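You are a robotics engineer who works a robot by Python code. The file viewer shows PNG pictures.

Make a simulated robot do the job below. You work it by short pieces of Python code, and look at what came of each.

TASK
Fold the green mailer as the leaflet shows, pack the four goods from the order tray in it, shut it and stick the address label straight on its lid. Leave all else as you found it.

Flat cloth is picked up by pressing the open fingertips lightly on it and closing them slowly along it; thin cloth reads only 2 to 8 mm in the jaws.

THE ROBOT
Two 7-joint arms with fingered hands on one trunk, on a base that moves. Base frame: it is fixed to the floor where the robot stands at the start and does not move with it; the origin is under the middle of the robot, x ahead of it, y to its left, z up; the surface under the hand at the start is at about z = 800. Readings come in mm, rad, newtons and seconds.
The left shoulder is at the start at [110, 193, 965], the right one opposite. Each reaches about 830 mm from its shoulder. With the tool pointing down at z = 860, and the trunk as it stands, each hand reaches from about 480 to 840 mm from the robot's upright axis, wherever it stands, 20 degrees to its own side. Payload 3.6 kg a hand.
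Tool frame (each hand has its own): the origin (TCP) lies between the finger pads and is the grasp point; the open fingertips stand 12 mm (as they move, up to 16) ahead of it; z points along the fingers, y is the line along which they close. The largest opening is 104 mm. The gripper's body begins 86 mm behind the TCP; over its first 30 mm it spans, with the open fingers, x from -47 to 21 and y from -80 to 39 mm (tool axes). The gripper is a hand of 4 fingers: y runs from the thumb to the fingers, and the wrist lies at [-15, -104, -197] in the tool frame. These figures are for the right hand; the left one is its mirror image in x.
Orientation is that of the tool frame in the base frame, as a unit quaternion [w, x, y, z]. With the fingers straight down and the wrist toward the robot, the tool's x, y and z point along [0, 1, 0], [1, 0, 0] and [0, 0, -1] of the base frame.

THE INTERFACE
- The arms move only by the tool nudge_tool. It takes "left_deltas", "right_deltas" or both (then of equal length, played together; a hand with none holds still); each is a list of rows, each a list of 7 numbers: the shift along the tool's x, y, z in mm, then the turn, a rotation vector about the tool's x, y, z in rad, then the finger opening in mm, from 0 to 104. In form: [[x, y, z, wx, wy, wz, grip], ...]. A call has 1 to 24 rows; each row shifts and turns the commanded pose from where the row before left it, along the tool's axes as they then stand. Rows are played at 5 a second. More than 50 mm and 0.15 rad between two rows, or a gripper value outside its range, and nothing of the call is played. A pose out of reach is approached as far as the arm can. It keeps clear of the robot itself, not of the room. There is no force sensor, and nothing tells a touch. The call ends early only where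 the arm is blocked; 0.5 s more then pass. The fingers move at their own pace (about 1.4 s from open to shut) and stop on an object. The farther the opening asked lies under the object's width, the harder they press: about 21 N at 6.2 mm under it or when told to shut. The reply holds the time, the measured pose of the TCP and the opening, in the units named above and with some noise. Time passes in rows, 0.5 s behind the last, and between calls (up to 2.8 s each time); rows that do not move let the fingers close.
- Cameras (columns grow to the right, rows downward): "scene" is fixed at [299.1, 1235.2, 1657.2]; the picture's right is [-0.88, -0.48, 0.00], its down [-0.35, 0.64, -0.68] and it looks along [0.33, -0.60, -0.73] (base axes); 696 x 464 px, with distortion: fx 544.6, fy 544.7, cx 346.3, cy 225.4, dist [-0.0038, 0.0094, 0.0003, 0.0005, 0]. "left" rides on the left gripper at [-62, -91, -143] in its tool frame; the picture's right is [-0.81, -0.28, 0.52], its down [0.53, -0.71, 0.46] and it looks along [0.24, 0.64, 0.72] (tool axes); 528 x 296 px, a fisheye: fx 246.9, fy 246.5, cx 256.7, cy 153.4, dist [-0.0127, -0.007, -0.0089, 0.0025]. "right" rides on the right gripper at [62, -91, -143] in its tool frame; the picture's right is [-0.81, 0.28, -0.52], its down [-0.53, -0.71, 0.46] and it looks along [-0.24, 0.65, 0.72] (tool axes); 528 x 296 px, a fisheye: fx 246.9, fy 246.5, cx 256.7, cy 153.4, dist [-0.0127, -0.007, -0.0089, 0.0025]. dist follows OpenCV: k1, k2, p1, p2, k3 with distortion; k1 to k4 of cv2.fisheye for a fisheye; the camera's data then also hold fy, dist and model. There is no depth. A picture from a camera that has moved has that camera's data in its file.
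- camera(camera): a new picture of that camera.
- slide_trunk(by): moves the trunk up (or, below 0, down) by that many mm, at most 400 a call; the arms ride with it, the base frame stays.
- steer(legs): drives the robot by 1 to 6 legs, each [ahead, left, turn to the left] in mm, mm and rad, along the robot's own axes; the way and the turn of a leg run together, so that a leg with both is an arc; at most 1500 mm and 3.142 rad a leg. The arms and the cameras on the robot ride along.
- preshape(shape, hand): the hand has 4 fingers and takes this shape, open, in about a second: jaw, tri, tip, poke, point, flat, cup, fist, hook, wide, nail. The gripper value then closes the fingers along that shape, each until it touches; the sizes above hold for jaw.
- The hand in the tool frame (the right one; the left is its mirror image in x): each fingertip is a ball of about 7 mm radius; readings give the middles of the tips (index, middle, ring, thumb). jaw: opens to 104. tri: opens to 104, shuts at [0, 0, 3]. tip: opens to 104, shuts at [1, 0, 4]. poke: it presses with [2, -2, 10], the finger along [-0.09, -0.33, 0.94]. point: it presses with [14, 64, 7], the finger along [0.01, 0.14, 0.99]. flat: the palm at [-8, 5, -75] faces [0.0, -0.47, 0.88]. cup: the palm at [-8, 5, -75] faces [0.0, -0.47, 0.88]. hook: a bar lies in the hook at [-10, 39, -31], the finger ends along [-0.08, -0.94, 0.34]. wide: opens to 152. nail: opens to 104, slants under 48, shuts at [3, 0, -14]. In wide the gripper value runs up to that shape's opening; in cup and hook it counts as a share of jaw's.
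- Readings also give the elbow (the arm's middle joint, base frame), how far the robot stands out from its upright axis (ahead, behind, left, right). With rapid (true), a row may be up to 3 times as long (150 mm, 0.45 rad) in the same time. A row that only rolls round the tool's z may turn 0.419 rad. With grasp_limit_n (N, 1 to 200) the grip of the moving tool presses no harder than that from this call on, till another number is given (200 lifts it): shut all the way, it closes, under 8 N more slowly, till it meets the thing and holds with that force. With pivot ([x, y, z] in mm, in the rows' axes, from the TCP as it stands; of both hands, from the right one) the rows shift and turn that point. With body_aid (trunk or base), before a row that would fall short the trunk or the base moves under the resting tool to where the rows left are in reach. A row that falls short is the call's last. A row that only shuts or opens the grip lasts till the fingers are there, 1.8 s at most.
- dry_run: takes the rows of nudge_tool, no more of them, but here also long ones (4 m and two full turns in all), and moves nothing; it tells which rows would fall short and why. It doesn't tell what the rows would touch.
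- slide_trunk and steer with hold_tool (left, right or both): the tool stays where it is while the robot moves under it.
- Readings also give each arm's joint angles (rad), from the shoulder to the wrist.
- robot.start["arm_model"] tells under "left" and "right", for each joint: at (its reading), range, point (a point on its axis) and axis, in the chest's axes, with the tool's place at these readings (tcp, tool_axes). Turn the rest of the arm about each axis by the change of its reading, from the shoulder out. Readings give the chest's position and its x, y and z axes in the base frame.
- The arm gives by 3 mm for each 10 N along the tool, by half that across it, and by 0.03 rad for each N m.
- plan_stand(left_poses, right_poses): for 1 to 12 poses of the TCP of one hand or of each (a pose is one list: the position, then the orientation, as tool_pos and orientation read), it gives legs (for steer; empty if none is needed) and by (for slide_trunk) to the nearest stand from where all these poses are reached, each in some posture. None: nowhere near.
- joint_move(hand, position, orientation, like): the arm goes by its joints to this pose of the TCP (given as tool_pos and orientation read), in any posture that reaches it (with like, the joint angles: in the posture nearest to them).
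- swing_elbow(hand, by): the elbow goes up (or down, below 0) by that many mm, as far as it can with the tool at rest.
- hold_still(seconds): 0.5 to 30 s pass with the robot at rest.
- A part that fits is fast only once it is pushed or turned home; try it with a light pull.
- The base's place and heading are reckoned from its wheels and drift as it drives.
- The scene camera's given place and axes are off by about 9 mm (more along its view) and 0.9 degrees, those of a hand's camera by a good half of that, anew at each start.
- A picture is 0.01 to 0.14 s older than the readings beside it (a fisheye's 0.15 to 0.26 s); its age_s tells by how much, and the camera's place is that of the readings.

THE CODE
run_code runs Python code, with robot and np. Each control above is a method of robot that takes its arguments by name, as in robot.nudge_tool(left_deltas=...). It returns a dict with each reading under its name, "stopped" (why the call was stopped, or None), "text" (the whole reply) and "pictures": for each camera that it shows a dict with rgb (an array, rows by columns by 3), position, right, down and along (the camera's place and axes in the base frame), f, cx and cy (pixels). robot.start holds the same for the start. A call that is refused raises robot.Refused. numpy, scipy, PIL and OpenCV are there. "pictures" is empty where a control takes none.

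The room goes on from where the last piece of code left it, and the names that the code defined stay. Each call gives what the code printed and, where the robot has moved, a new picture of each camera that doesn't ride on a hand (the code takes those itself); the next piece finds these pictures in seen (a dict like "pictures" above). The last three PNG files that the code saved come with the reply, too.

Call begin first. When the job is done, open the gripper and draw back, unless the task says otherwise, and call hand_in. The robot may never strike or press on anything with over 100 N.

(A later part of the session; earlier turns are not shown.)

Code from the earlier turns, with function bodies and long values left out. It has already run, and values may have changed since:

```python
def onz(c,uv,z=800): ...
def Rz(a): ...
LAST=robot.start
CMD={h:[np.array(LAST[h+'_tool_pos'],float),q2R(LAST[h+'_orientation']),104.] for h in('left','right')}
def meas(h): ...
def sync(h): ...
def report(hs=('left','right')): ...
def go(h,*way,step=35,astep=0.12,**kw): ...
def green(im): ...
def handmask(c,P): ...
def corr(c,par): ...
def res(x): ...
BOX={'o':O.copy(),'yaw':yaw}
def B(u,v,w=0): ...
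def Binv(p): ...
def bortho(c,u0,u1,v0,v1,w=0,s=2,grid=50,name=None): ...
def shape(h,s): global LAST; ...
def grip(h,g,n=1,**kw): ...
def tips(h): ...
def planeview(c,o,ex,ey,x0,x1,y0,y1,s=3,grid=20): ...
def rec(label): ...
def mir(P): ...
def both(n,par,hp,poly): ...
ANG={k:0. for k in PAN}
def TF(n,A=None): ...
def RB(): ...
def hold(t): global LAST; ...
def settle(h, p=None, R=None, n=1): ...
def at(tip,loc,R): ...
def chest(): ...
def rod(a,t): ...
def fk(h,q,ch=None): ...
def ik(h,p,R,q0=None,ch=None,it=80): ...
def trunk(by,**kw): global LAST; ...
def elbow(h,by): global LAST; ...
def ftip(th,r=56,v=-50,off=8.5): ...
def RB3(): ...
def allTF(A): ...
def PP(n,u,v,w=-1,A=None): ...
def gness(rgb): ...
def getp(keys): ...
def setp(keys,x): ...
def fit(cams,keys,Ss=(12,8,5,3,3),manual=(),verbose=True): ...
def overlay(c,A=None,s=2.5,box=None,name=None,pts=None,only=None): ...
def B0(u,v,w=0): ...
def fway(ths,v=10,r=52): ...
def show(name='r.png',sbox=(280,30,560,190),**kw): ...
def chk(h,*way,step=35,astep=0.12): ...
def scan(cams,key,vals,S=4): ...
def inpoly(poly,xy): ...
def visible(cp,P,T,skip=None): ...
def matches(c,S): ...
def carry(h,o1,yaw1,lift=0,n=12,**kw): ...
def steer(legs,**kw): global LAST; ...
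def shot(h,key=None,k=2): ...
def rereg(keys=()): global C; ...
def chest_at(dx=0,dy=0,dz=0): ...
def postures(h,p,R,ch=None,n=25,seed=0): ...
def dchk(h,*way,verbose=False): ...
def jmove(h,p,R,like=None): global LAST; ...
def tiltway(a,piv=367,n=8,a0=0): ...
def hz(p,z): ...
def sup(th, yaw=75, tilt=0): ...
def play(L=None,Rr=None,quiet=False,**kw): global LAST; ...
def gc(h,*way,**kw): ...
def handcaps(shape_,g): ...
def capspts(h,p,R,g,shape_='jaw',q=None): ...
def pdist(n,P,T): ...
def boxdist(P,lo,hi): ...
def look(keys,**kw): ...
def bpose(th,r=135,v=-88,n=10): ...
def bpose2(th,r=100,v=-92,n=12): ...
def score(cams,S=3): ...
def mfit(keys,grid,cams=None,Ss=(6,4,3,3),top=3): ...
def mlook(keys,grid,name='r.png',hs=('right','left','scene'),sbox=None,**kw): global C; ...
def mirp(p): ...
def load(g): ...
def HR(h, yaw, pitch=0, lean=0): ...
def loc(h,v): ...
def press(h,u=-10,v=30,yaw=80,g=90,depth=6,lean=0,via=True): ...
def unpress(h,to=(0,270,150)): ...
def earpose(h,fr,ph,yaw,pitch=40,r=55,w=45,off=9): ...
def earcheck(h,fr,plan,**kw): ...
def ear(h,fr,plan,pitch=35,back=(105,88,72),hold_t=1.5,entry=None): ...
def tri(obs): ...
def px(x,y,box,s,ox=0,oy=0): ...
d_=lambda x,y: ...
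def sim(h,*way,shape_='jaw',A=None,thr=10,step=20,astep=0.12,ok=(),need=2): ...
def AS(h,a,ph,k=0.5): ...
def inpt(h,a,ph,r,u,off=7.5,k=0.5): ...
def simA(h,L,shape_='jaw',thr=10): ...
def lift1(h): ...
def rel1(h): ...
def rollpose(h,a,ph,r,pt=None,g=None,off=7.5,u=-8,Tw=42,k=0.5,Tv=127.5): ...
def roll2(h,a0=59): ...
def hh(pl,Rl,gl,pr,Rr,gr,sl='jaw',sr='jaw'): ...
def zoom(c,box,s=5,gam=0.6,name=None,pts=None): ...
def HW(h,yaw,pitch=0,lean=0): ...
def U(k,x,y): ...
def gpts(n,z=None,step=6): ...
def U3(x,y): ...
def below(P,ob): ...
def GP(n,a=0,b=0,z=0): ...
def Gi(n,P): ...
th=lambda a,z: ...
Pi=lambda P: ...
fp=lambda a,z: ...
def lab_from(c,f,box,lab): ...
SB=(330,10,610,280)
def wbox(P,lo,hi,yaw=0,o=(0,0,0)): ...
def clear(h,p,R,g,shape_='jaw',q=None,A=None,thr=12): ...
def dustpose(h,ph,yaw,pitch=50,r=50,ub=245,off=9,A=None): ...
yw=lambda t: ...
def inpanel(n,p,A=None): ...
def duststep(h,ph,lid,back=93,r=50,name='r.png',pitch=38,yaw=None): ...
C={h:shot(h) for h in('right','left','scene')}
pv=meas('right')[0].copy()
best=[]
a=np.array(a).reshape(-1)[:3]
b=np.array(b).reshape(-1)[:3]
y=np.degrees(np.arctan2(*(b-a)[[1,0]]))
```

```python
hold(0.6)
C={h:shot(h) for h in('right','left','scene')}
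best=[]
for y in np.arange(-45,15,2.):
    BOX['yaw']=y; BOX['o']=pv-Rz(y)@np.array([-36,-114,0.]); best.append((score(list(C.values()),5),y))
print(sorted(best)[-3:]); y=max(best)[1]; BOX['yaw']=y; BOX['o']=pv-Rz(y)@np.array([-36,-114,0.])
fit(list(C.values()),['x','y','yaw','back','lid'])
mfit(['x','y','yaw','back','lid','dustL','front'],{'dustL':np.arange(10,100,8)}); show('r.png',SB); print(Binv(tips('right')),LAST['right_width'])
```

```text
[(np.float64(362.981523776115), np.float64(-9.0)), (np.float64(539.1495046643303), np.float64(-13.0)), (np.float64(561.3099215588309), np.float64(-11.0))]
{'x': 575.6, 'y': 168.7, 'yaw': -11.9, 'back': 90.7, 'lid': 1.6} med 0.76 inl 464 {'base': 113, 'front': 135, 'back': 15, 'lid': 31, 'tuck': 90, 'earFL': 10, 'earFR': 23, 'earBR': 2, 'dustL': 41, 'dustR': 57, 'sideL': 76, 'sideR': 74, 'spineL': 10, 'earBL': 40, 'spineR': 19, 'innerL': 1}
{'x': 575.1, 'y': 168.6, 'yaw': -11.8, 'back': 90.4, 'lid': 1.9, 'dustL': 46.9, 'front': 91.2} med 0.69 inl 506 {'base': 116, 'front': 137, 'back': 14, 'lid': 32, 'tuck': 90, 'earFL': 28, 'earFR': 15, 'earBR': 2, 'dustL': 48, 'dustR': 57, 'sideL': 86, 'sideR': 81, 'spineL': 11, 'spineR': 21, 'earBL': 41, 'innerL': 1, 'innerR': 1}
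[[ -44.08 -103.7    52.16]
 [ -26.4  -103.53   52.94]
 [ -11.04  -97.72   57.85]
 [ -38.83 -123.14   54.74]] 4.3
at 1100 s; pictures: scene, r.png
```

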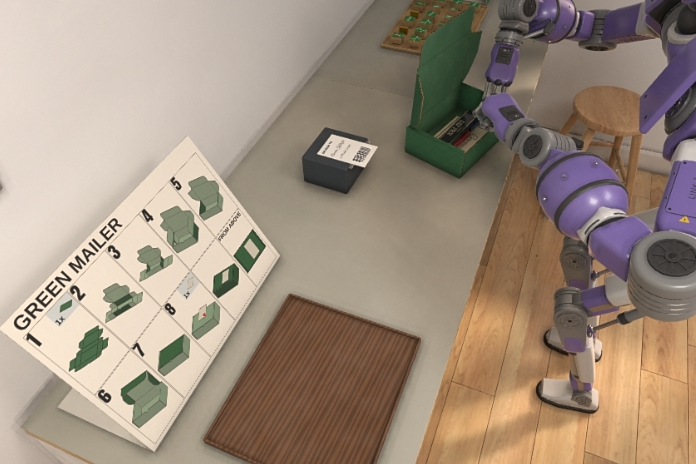

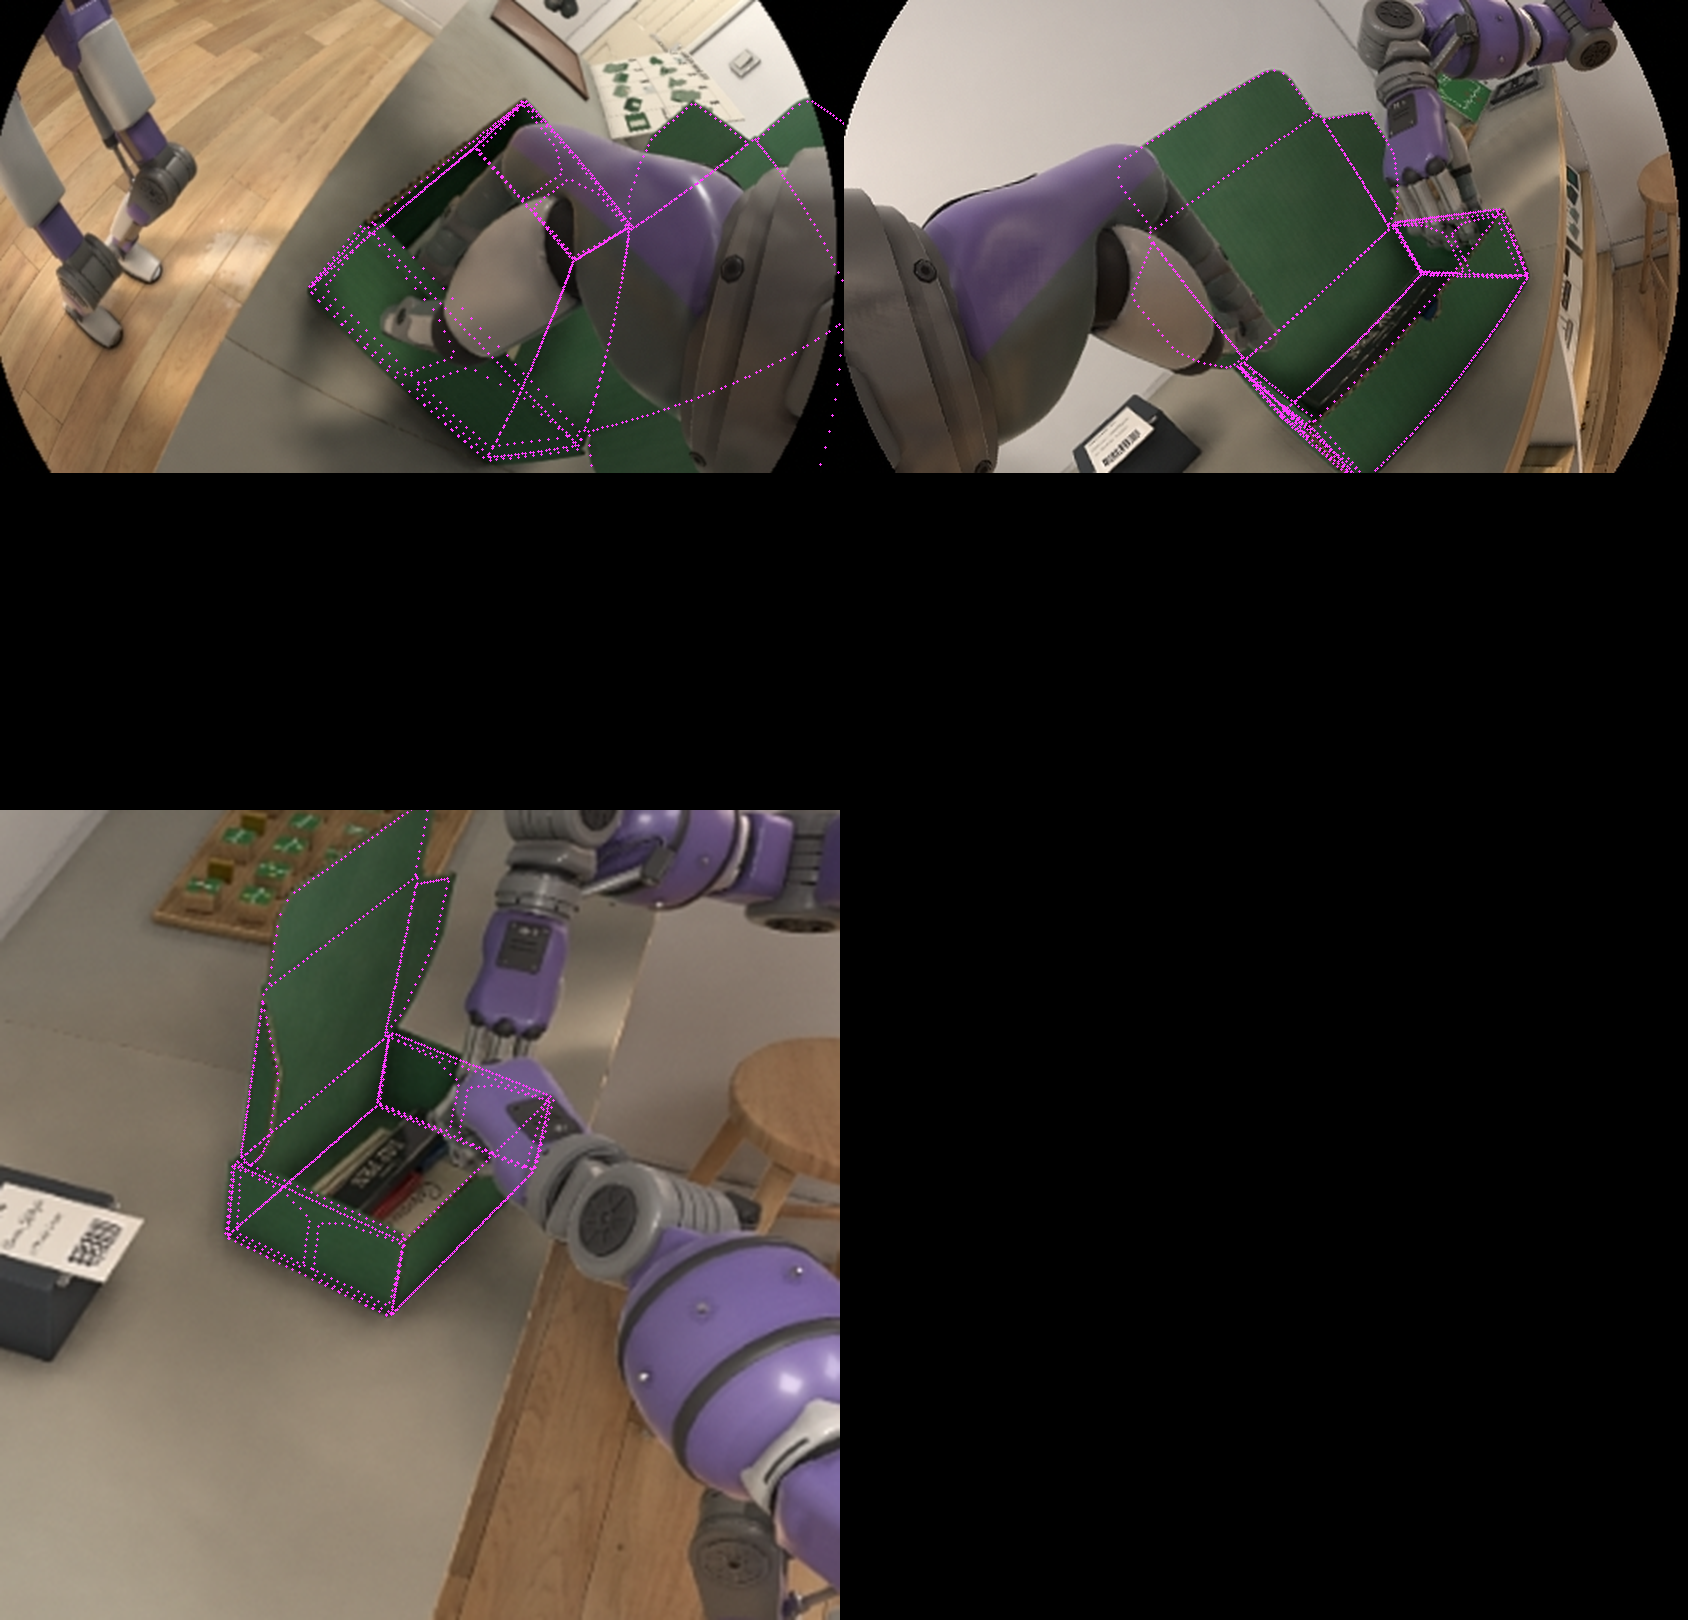

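```python
grip('right',44); hold(0.7)
sync('right'); p=CMD['right'][0]
go('right',(p+[0,0,60],None,44),step=15,quiet=True)
Rh=HR('right',88,-4)
gc('right',(B(-46,-118,125),Rh,44))
sync('left'); print(Binv(CMD['left'][0]))
wl=[(B(-40,175,170),HR('left',70,38),0),(B(20,215,170),HR('left',80,38),0)]
sim('left',*wl,shape_='tip'); gc('left',*wl); hold(0.5)
mlook(['x','y','yaw','back','lid','dustL','front'],{'dustL':np.arange(30,60,6)})
zoom(C['scene'],(390,60,530,190),7,name='z.png')
```

```text
right pos [506.   58.9 929.3] err [ 0.16 -3.67  2.  ] rot err [-0.28 -0.1   0.04] w 43.9 J [ 1.24  0.87 -0.48  2.29  1.43 -1.58 -0.12] elb [ 381. -247.  978.]
[-110.5   111.17  160.5 ]
left clear {}
left pos [640.2 372.3 973.4] err [ 1.48 -2.67  1.1 ] rot err [-0.17  0.02 -0.23] w 0.1 J [ 1.73  0.59 -0.83  0.82  2.31 -1.71 -1.46] elb [ 376.  533. 1038.]
{'x': 575.8, 'y': 167.4, 'yaw': -11.7, 'back': 91.0, 'lid': 1.6, 'dustL': 48.3, 'front': 89.0} med 0.74 inl 562 {'base': 107, 'front': 161, 'back': 3, 'lid': 36, 'tuck': 128, 'earFL': 19, 'earFR': 23, 'earBR': 6, 'dustL': 87, 'dustR': 80, 'sideL': 73, 'sideR': 100, 'spineL': 16, 'earBL': 8, 'spineR': 49, 'innerR': 5}
at 1110 s; pictures: scene, r.png, z.png
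```

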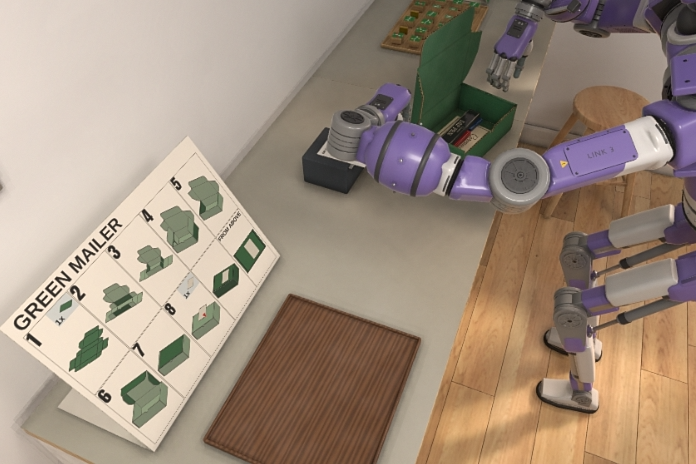

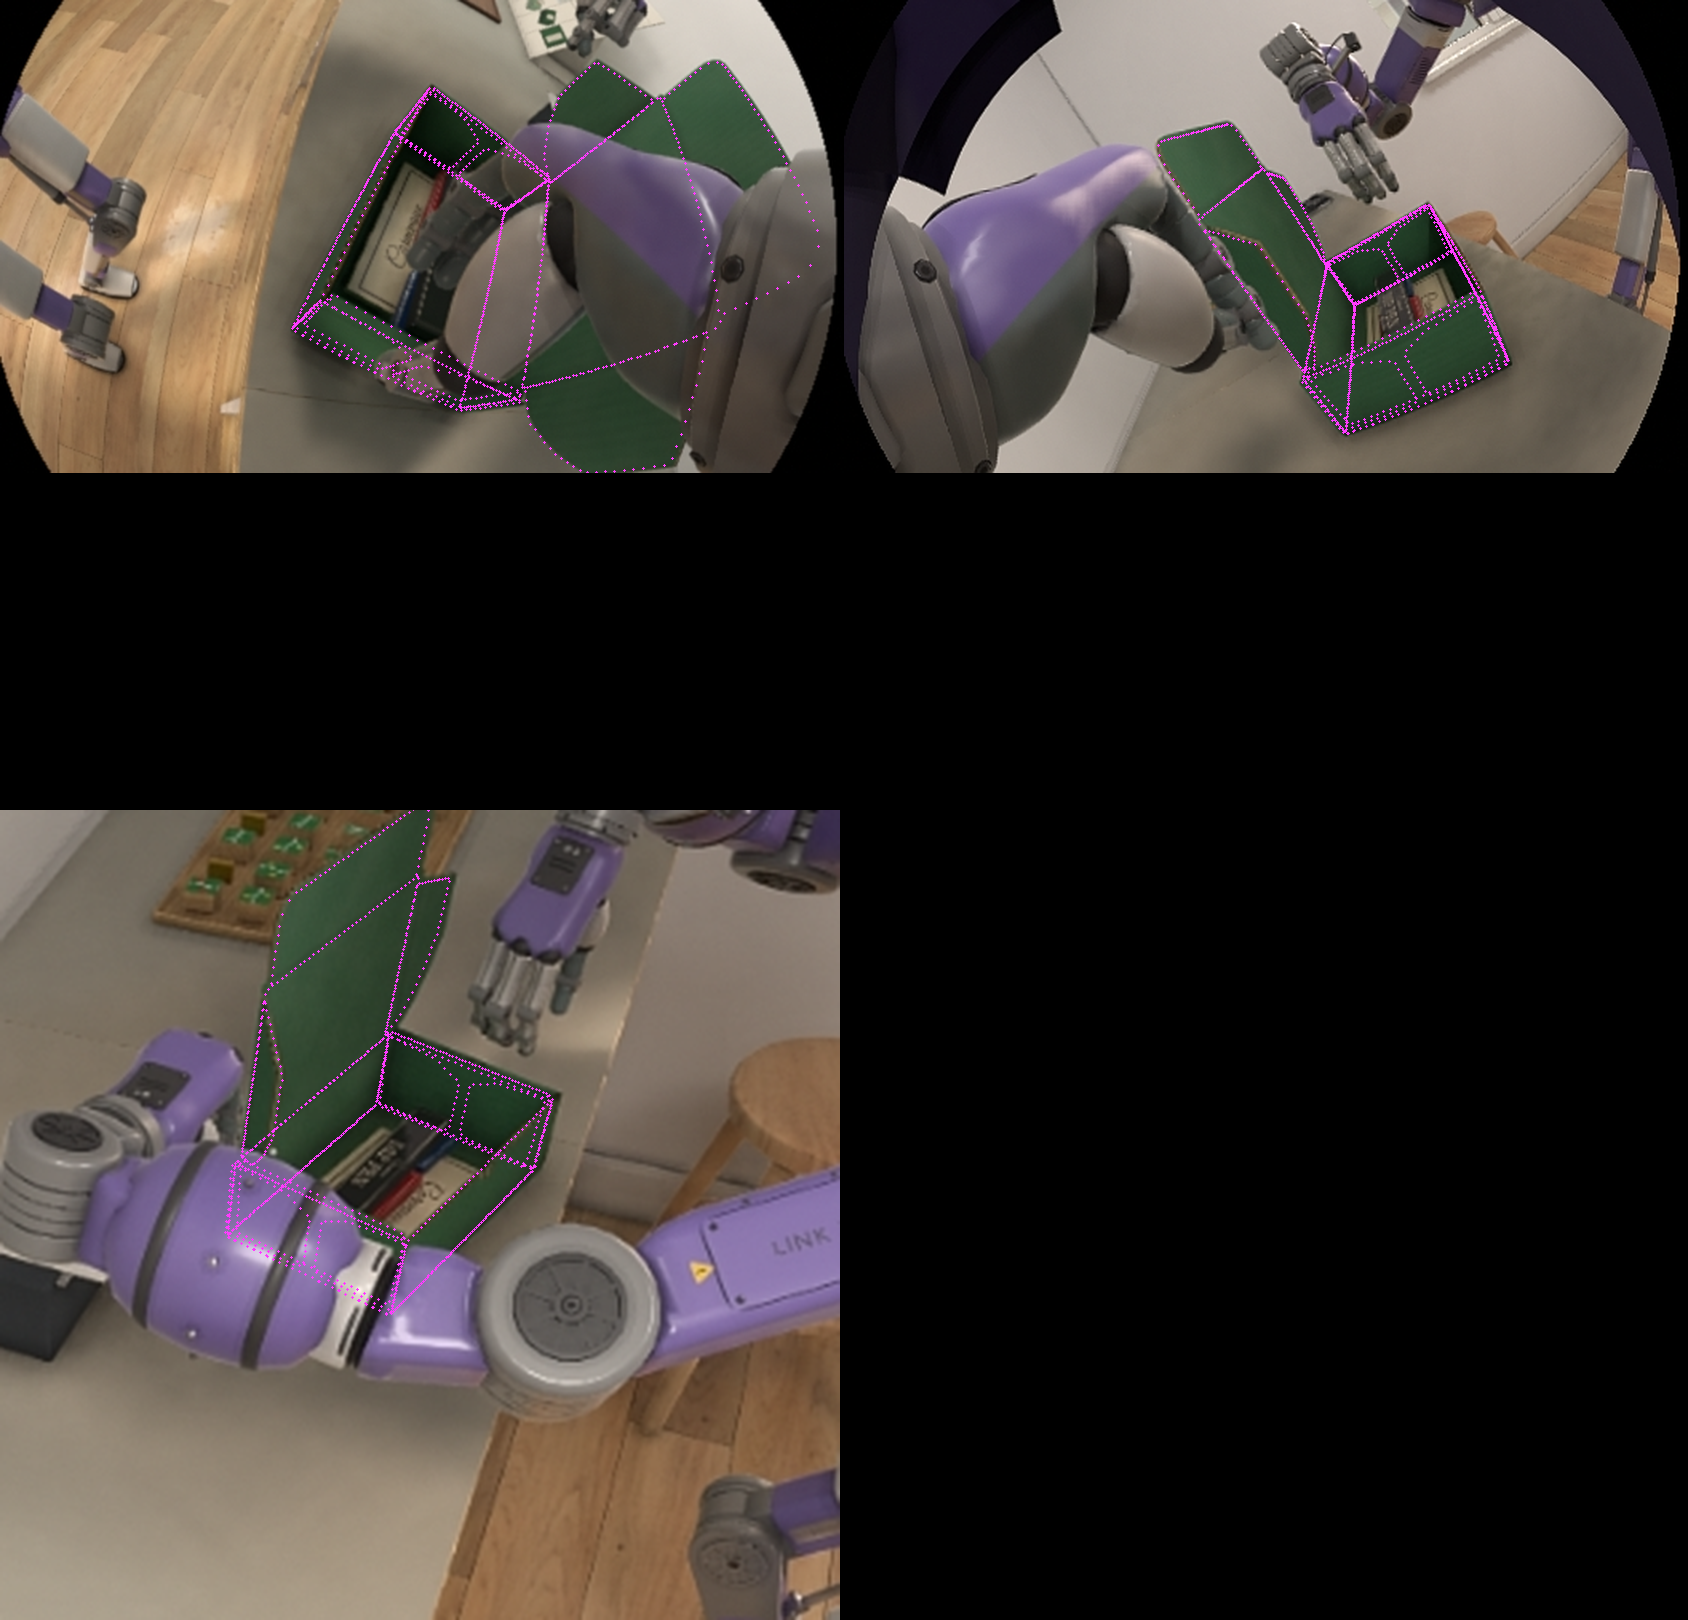

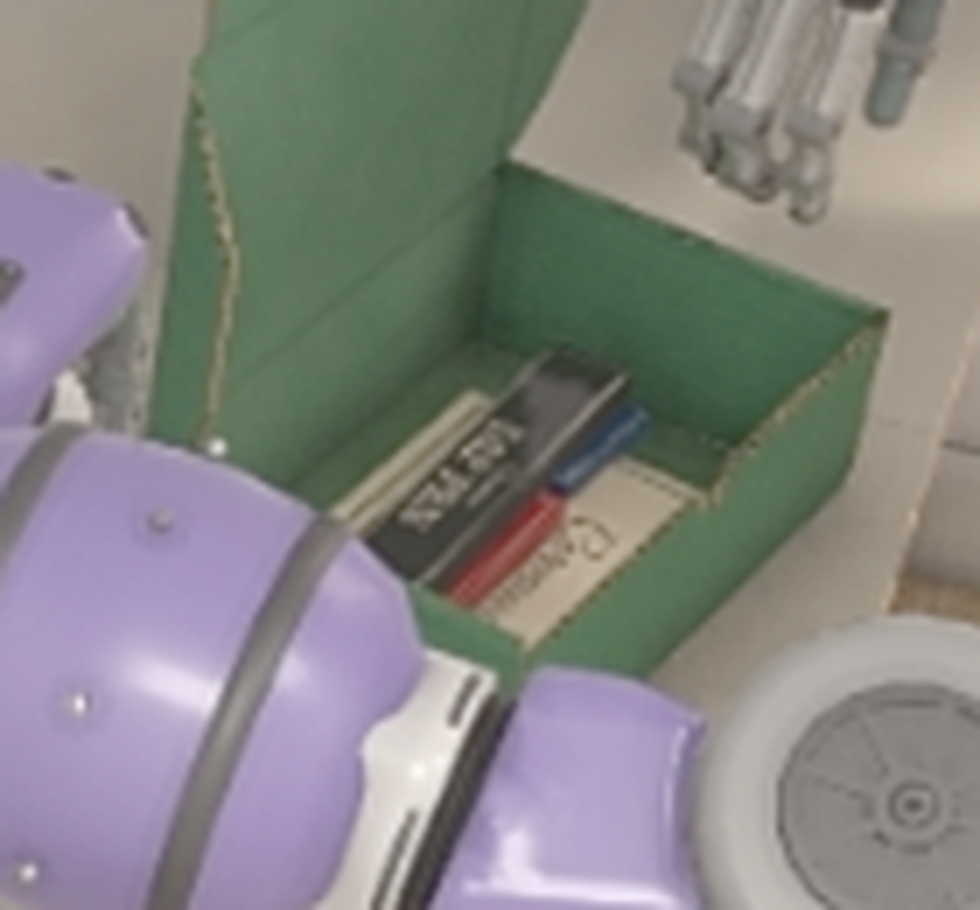

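```python
Rh=HR('right',88,-4)
w=[(B(-55,-117,110),Rh,44),(B(-55,-117,30),Rh,44)]
sim('right',*w,need=0); sync('right'); gc('right',*w,quiet=True); settle('right'); print(Binv(tips('right')))
go('right',(B(-55,-117,13.5-6),Rh),step=5); print(Binv(tips('right')))
plan=[(20,72),(60,68),(90,62),(140,55)]
A=dict(ANG); A['back']=92; A['lid']=4
L=[dustpose('left',t,yw(t),38,r=45,A=A) for t in (25,50,75,100,120,135)]
simA('left',L,'tip')
print(dchk('left',*[l[:3] for l in L]))
```

```text
right clear {('front', 't0'): (9, 3), ('front', 'f0'): (9, 3)}
[[ -60.36  -86.82   23.07]
 [ -42.48  -87.82   24.15]
 [ -27.02  -85.78   27.21]
 [ -55.63 -145.15   28.61]]
right pos [500.4  68.6 814.7] err [2.27 4.57 4.9 ] rot err [ 0.72 -0.45  0.08] w 43.9 J [ 0.95  0.88 -0.57  2.24  1.18 -1.33 -0.27] elb [ 331. -257.  942.]
[[ -58.78  -84.92    7.26]
 [ -42.08  -85.24    8.13]
 [ -25.69  -82.56   10.43]
 [ -54.4  -141.9    10.66]]
0 [ 54. 158. 167.] g 0 ik 0.0 {('dustL', 't0'): -4, ('dustL', 'f0'): -3, ('dustL', 'tt'): 2, ('dustL', 'th'): 6}
1 [ 36. 149. 165.] g 0 ik 0.0 {('dustL', 't0'): -4, ('dustL', 'f0'): -3, ('dustL', 'tt'): 5}
2 [ 23. 134. 163.] g 0 ik 0.0 {('dustL', 't0'): -4, ('dustL', 'f0'): -2, ('dustL', 'tt'): 6}
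3 [ 18. 114. 163.] g 0 ik 0.0 {('dustL', 't0'): -3, ('dustL', 'f0'): -1, ('dustL', 'f1'): 6, ('dustL', 'tt'): 7}
4 [ 20.  98. 163.] g 0 ik 0.0 {('dustL', 't0'): -2, ('dustL', 'f0'): -1, ('dustL', 'f2'): 1, ('dustL', 'f1'): 2, ('lid', 'f2'): 7, ('dustL', 'tt'): 7}
5 [ 25.  88. 164.] g 0 ik 0.0 {('dustL', 'f2'): -7, ('dustL', 'f1'): -2, ('dustL', 't0'): -1, ('dustL', 'f0'): 0, ('lid', 'f2'): 2, ('tuck', 'f2'): 6, ('dustL', 'tt'): 7}
True
at 1115 s; pictures: scene
```

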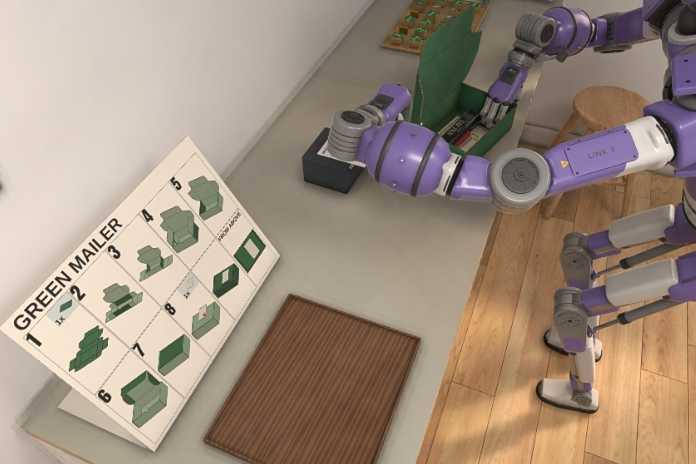

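```python
plan=[(20,76),(60,72),(90,70),(140,68)]
p0,R0=dustpose('left',22,76,38,r=45)[:2]
w0=[(p0+RB()[:,1]*50,R0,0),(p0,R0,0)]
sim('left',*w0,shape_='tip')
L=[dustpose('left',t,yw(t),38,r=45,A=A) for t in (50,75,100,120,135)]
assert dchk('left',*w0,*[l[:3] for l in L])
go('left',*w0,quiet=True,step=20); settle('left')
A=dict(ANG); A['back']=93; A['lid']=6
go('left',*[dustpose('left',t,yw(t),38,r=44,A=A)[:3] for t in (40,55,70,85,100)],step=8,astep=0.06); hold(0.5)
mlook(['x','y','yaw','back','lid','dustL'],{'dustL':np.arange(60,110,6),'lid':[0,4,8]}); print(inpanel('dustL',tips('left')[[0,3]]))
```

```text
left clear {}
left pos [611.7 275.6 963.8] err [-1.23 -0.96  1.49] rot err [-0.03  0.01  0.18] w 0.1 J [ 1.5   0.74 -0.83  1.5   2.25 -1.13 -1.16] elb [326. 561. 998.]
{'x': 576.3, 'y': 167.8, 'yaw': -12.1, 'back': 91.7, 'lid': 2.2, 'dustL': 100.8} med 0.94 inl 354 {'base': 80, 'front': 184, 'lid': 14, 'earFL': 11, 'earBR': 4, 'dustL': 51, 'sideL': 34, 'sideR': 84, 'spineL': 23, 'spineR': 28, 'back': 1, 'tuck': 87, 'earFR': 19, 'dustR': 63}
[[238.79 167.93 -21.86]
 [244.29 155.56 -16.74]]
at 1125 s; pictures: scene, r.png
```

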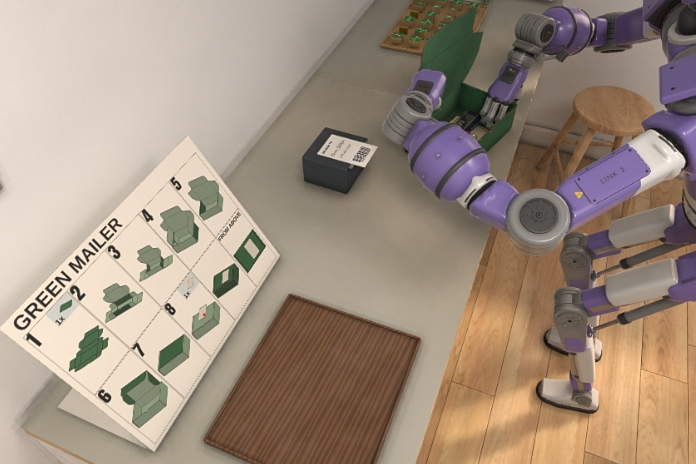

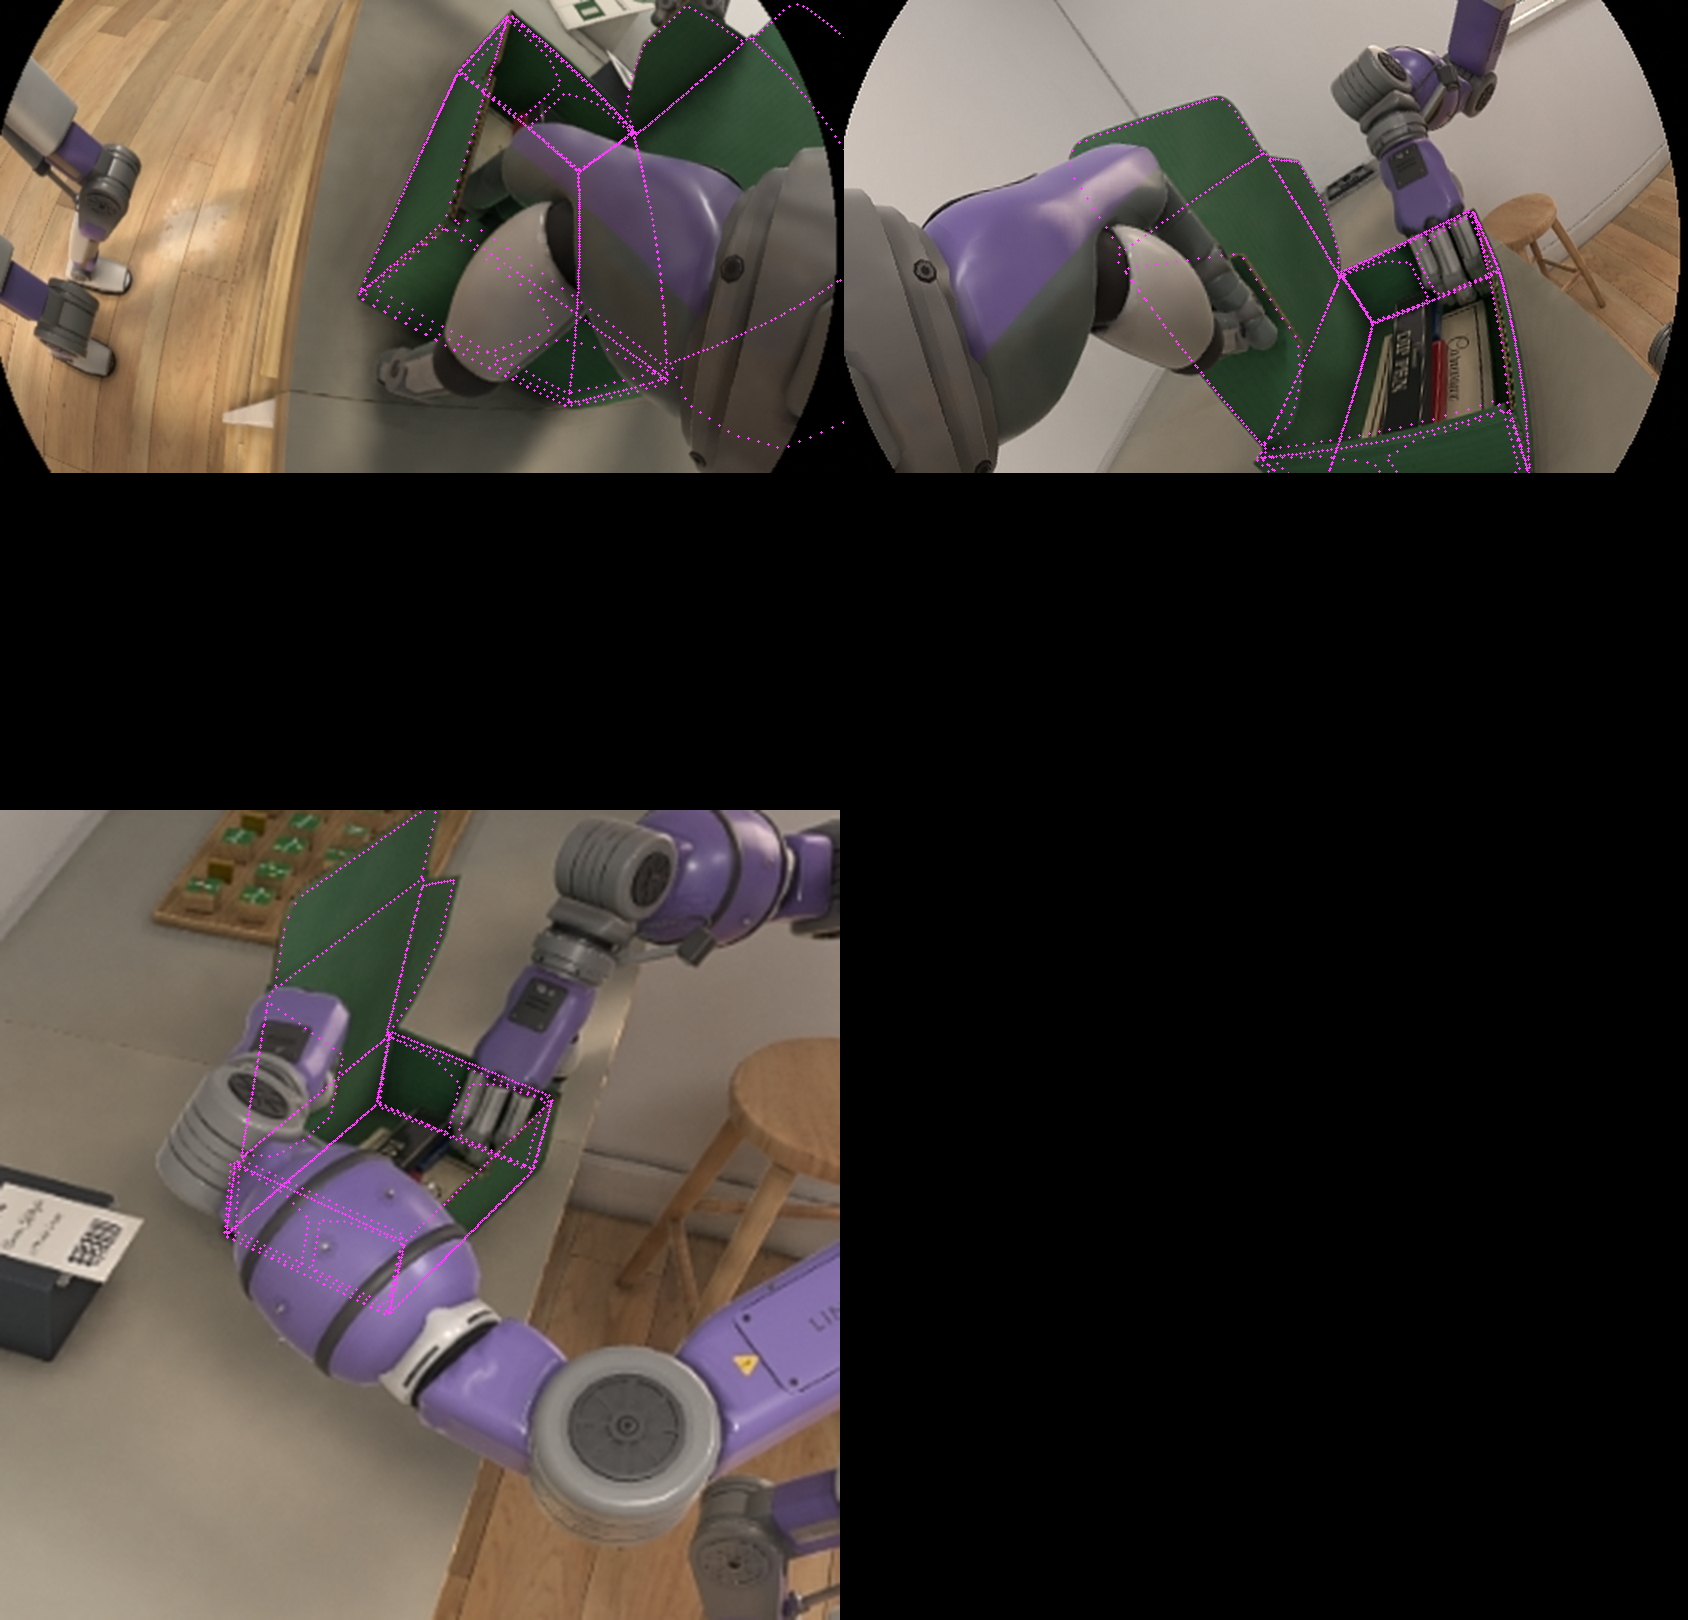

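```python
A=dict(ANG); A['back']=92; A['lid']=3
go('left',*[dustpose('left',t,yw(t),38,r=44,A=A)[:3] for t in (110,120)],step=8,astep=0.06); hold(0.5)
mlook(['x','y','yaw','back','lid','dustL'],{'dustL':np.arange(100,136,5),'lid':[-4,0,4]}); print(inpanel('dustL',tips('left')[[0,3]]))
```

```text
left pos [619.4 259.7 969.4] err [-0.94  0.07  2.91] rot err [-0.07 -0.06  0.23] w 0.1 J [ 1.52  0.7  -0.84  1.49  2.22 -1.1  -1.13] elb [ 333.  554. 1001.]
{'x': 577.7, 'y': 167.2, 'yaw': -12.4, 'back': 92.2, 'lid': -2.2, 'dustL': 114.2} med 0.98 inl 322 {'base': 68, 'front': 149, 'lid': 18, 'earFL': 10, 'earBR': 4, 'dustL': 43, 'sideL': 36, 'sideR': 83, 'spineL': 23, 'spineR': 28, 'innerR': 1, 'tuck': 78, 'earFR': 16, 'dustR': 64, 'back': 1, 'earBL': 3}
[[240.4  163.47 -22.73]
 [247.1  152.44 -14.02]]
at 1127 s; pictures: scene, r.png
```

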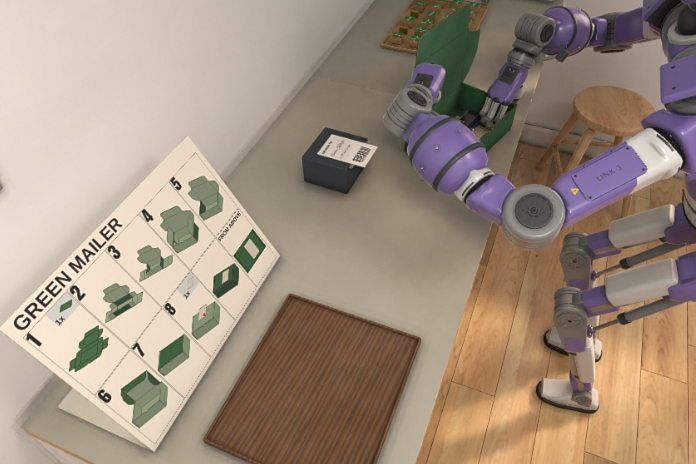

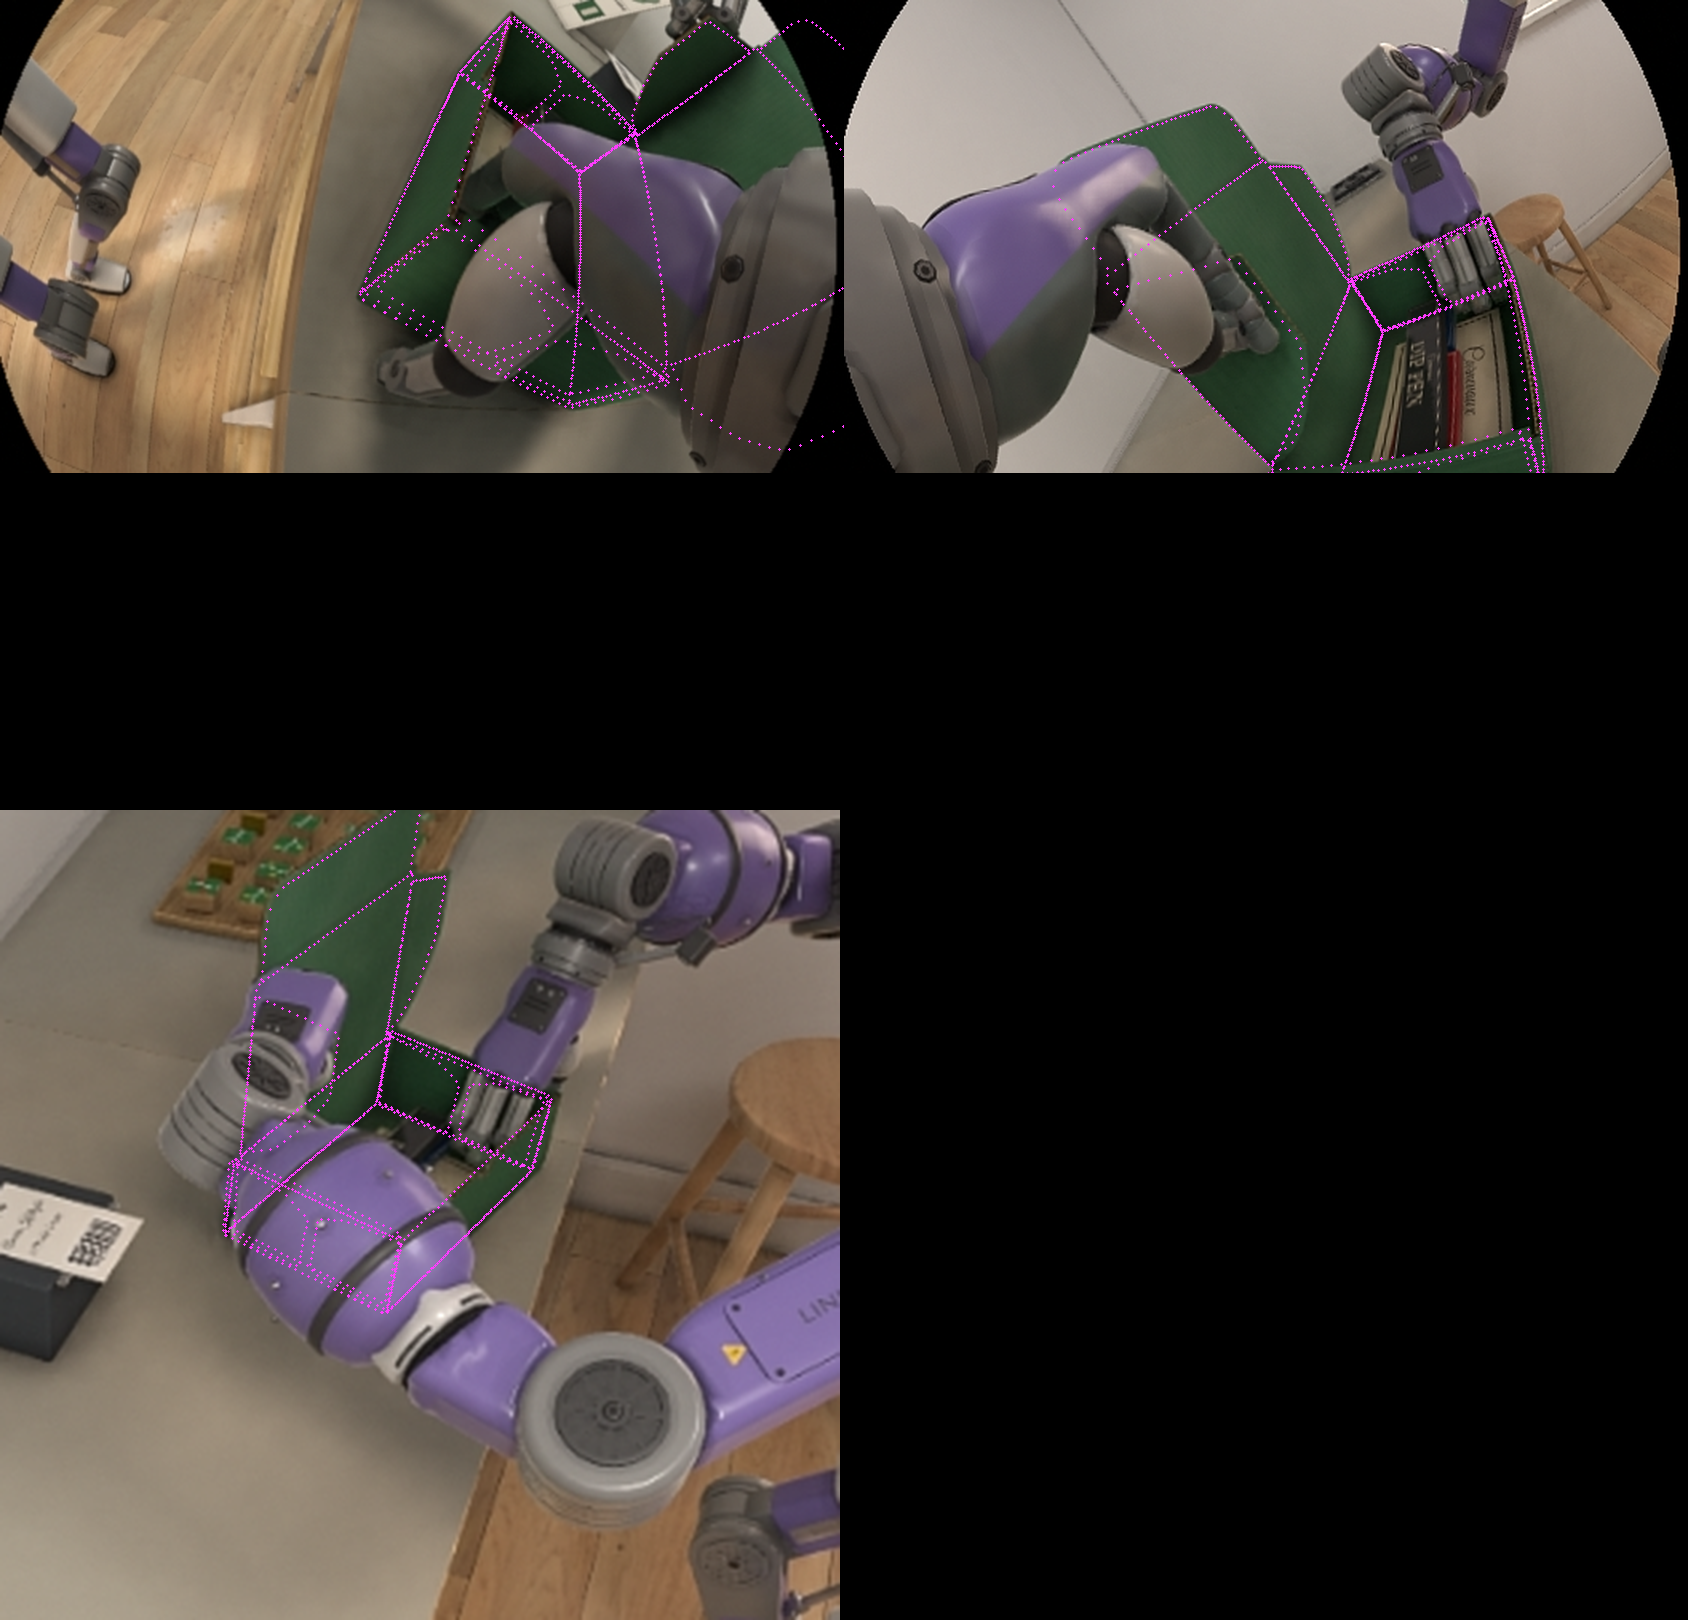

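```python
pA=CMD['left'][0].copy()
go('left',(pA+RB()@[2,-7,0],None),step=4); hold(1.5)
mlook(['x','y','yaw','back','lid','dustL'],{'dustL':np.arange(110,136,5),'lid':[-6,-3,0]},name='a.png')
A=dict(ANG); A['back']=91; A['lid']=2
go('left',*[dustpose('left',t,yw(t),38,r=45,A=A)[:3] for t in (110,95,80,65)],step=8,astep=0.06,quiet=True)
go('left',(CMD['left'][0]+RB()@[-10,45,10],None),quiet=True); hold(0.6)
mlook(['x','y','yaw','back','lid','dustL'],{'dustL':np.arange(75,110,5),'lid':[-3,0,3]})
```

```text
left pos [619.1 252.6 969.5] err [-1.69  0.23  3.01] rot err [-0.06 -0.17  0.27] w 0.1 J [ 1.52  0.69 -0.84  1.5   2.21 -1.09 -1.12] elb [339. 554. 997.]
{'x': 578.2, 'y': 167.6, 'yaw': -12.6, 'back': 92.5, 'lid': -3.5, 'dustL': 121.5} med 1.04 inl 299 {'base': 67, 'front': 150, 'lid': 20, 'earFL': 11, 'earFR': 16, 'earBR': 4, 'dustL': 42, 'sideL': 42, 'sideR': 83, 'spineL': 24, 'spineR': 28, 'innerR': 1, 'tuck': 77, 'dustR': 64, 'back': 5, 'earBL': 6}
{'x': 577.0, 'y': 167.8, 'yaw': -12.0, 'back': 92.5, 'lid': -2.9, 'dustL': 93.6} med 0.9 inl 434 {'base': 121, 'front': 165, 'lid': 46, 'earFL': 19, 'earBR': 4, 'dustL': 57, 'sideL': 77, 'sideR': 79, 'spineL': 23, 'spineR': 29, 'innerR': 1, 'back': 3, 'tuck': 96, 'earFR': 15, 'earBL': 5, 'dustR': 64}
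at 1134 s; pictures: scene, a.png, r.png
```

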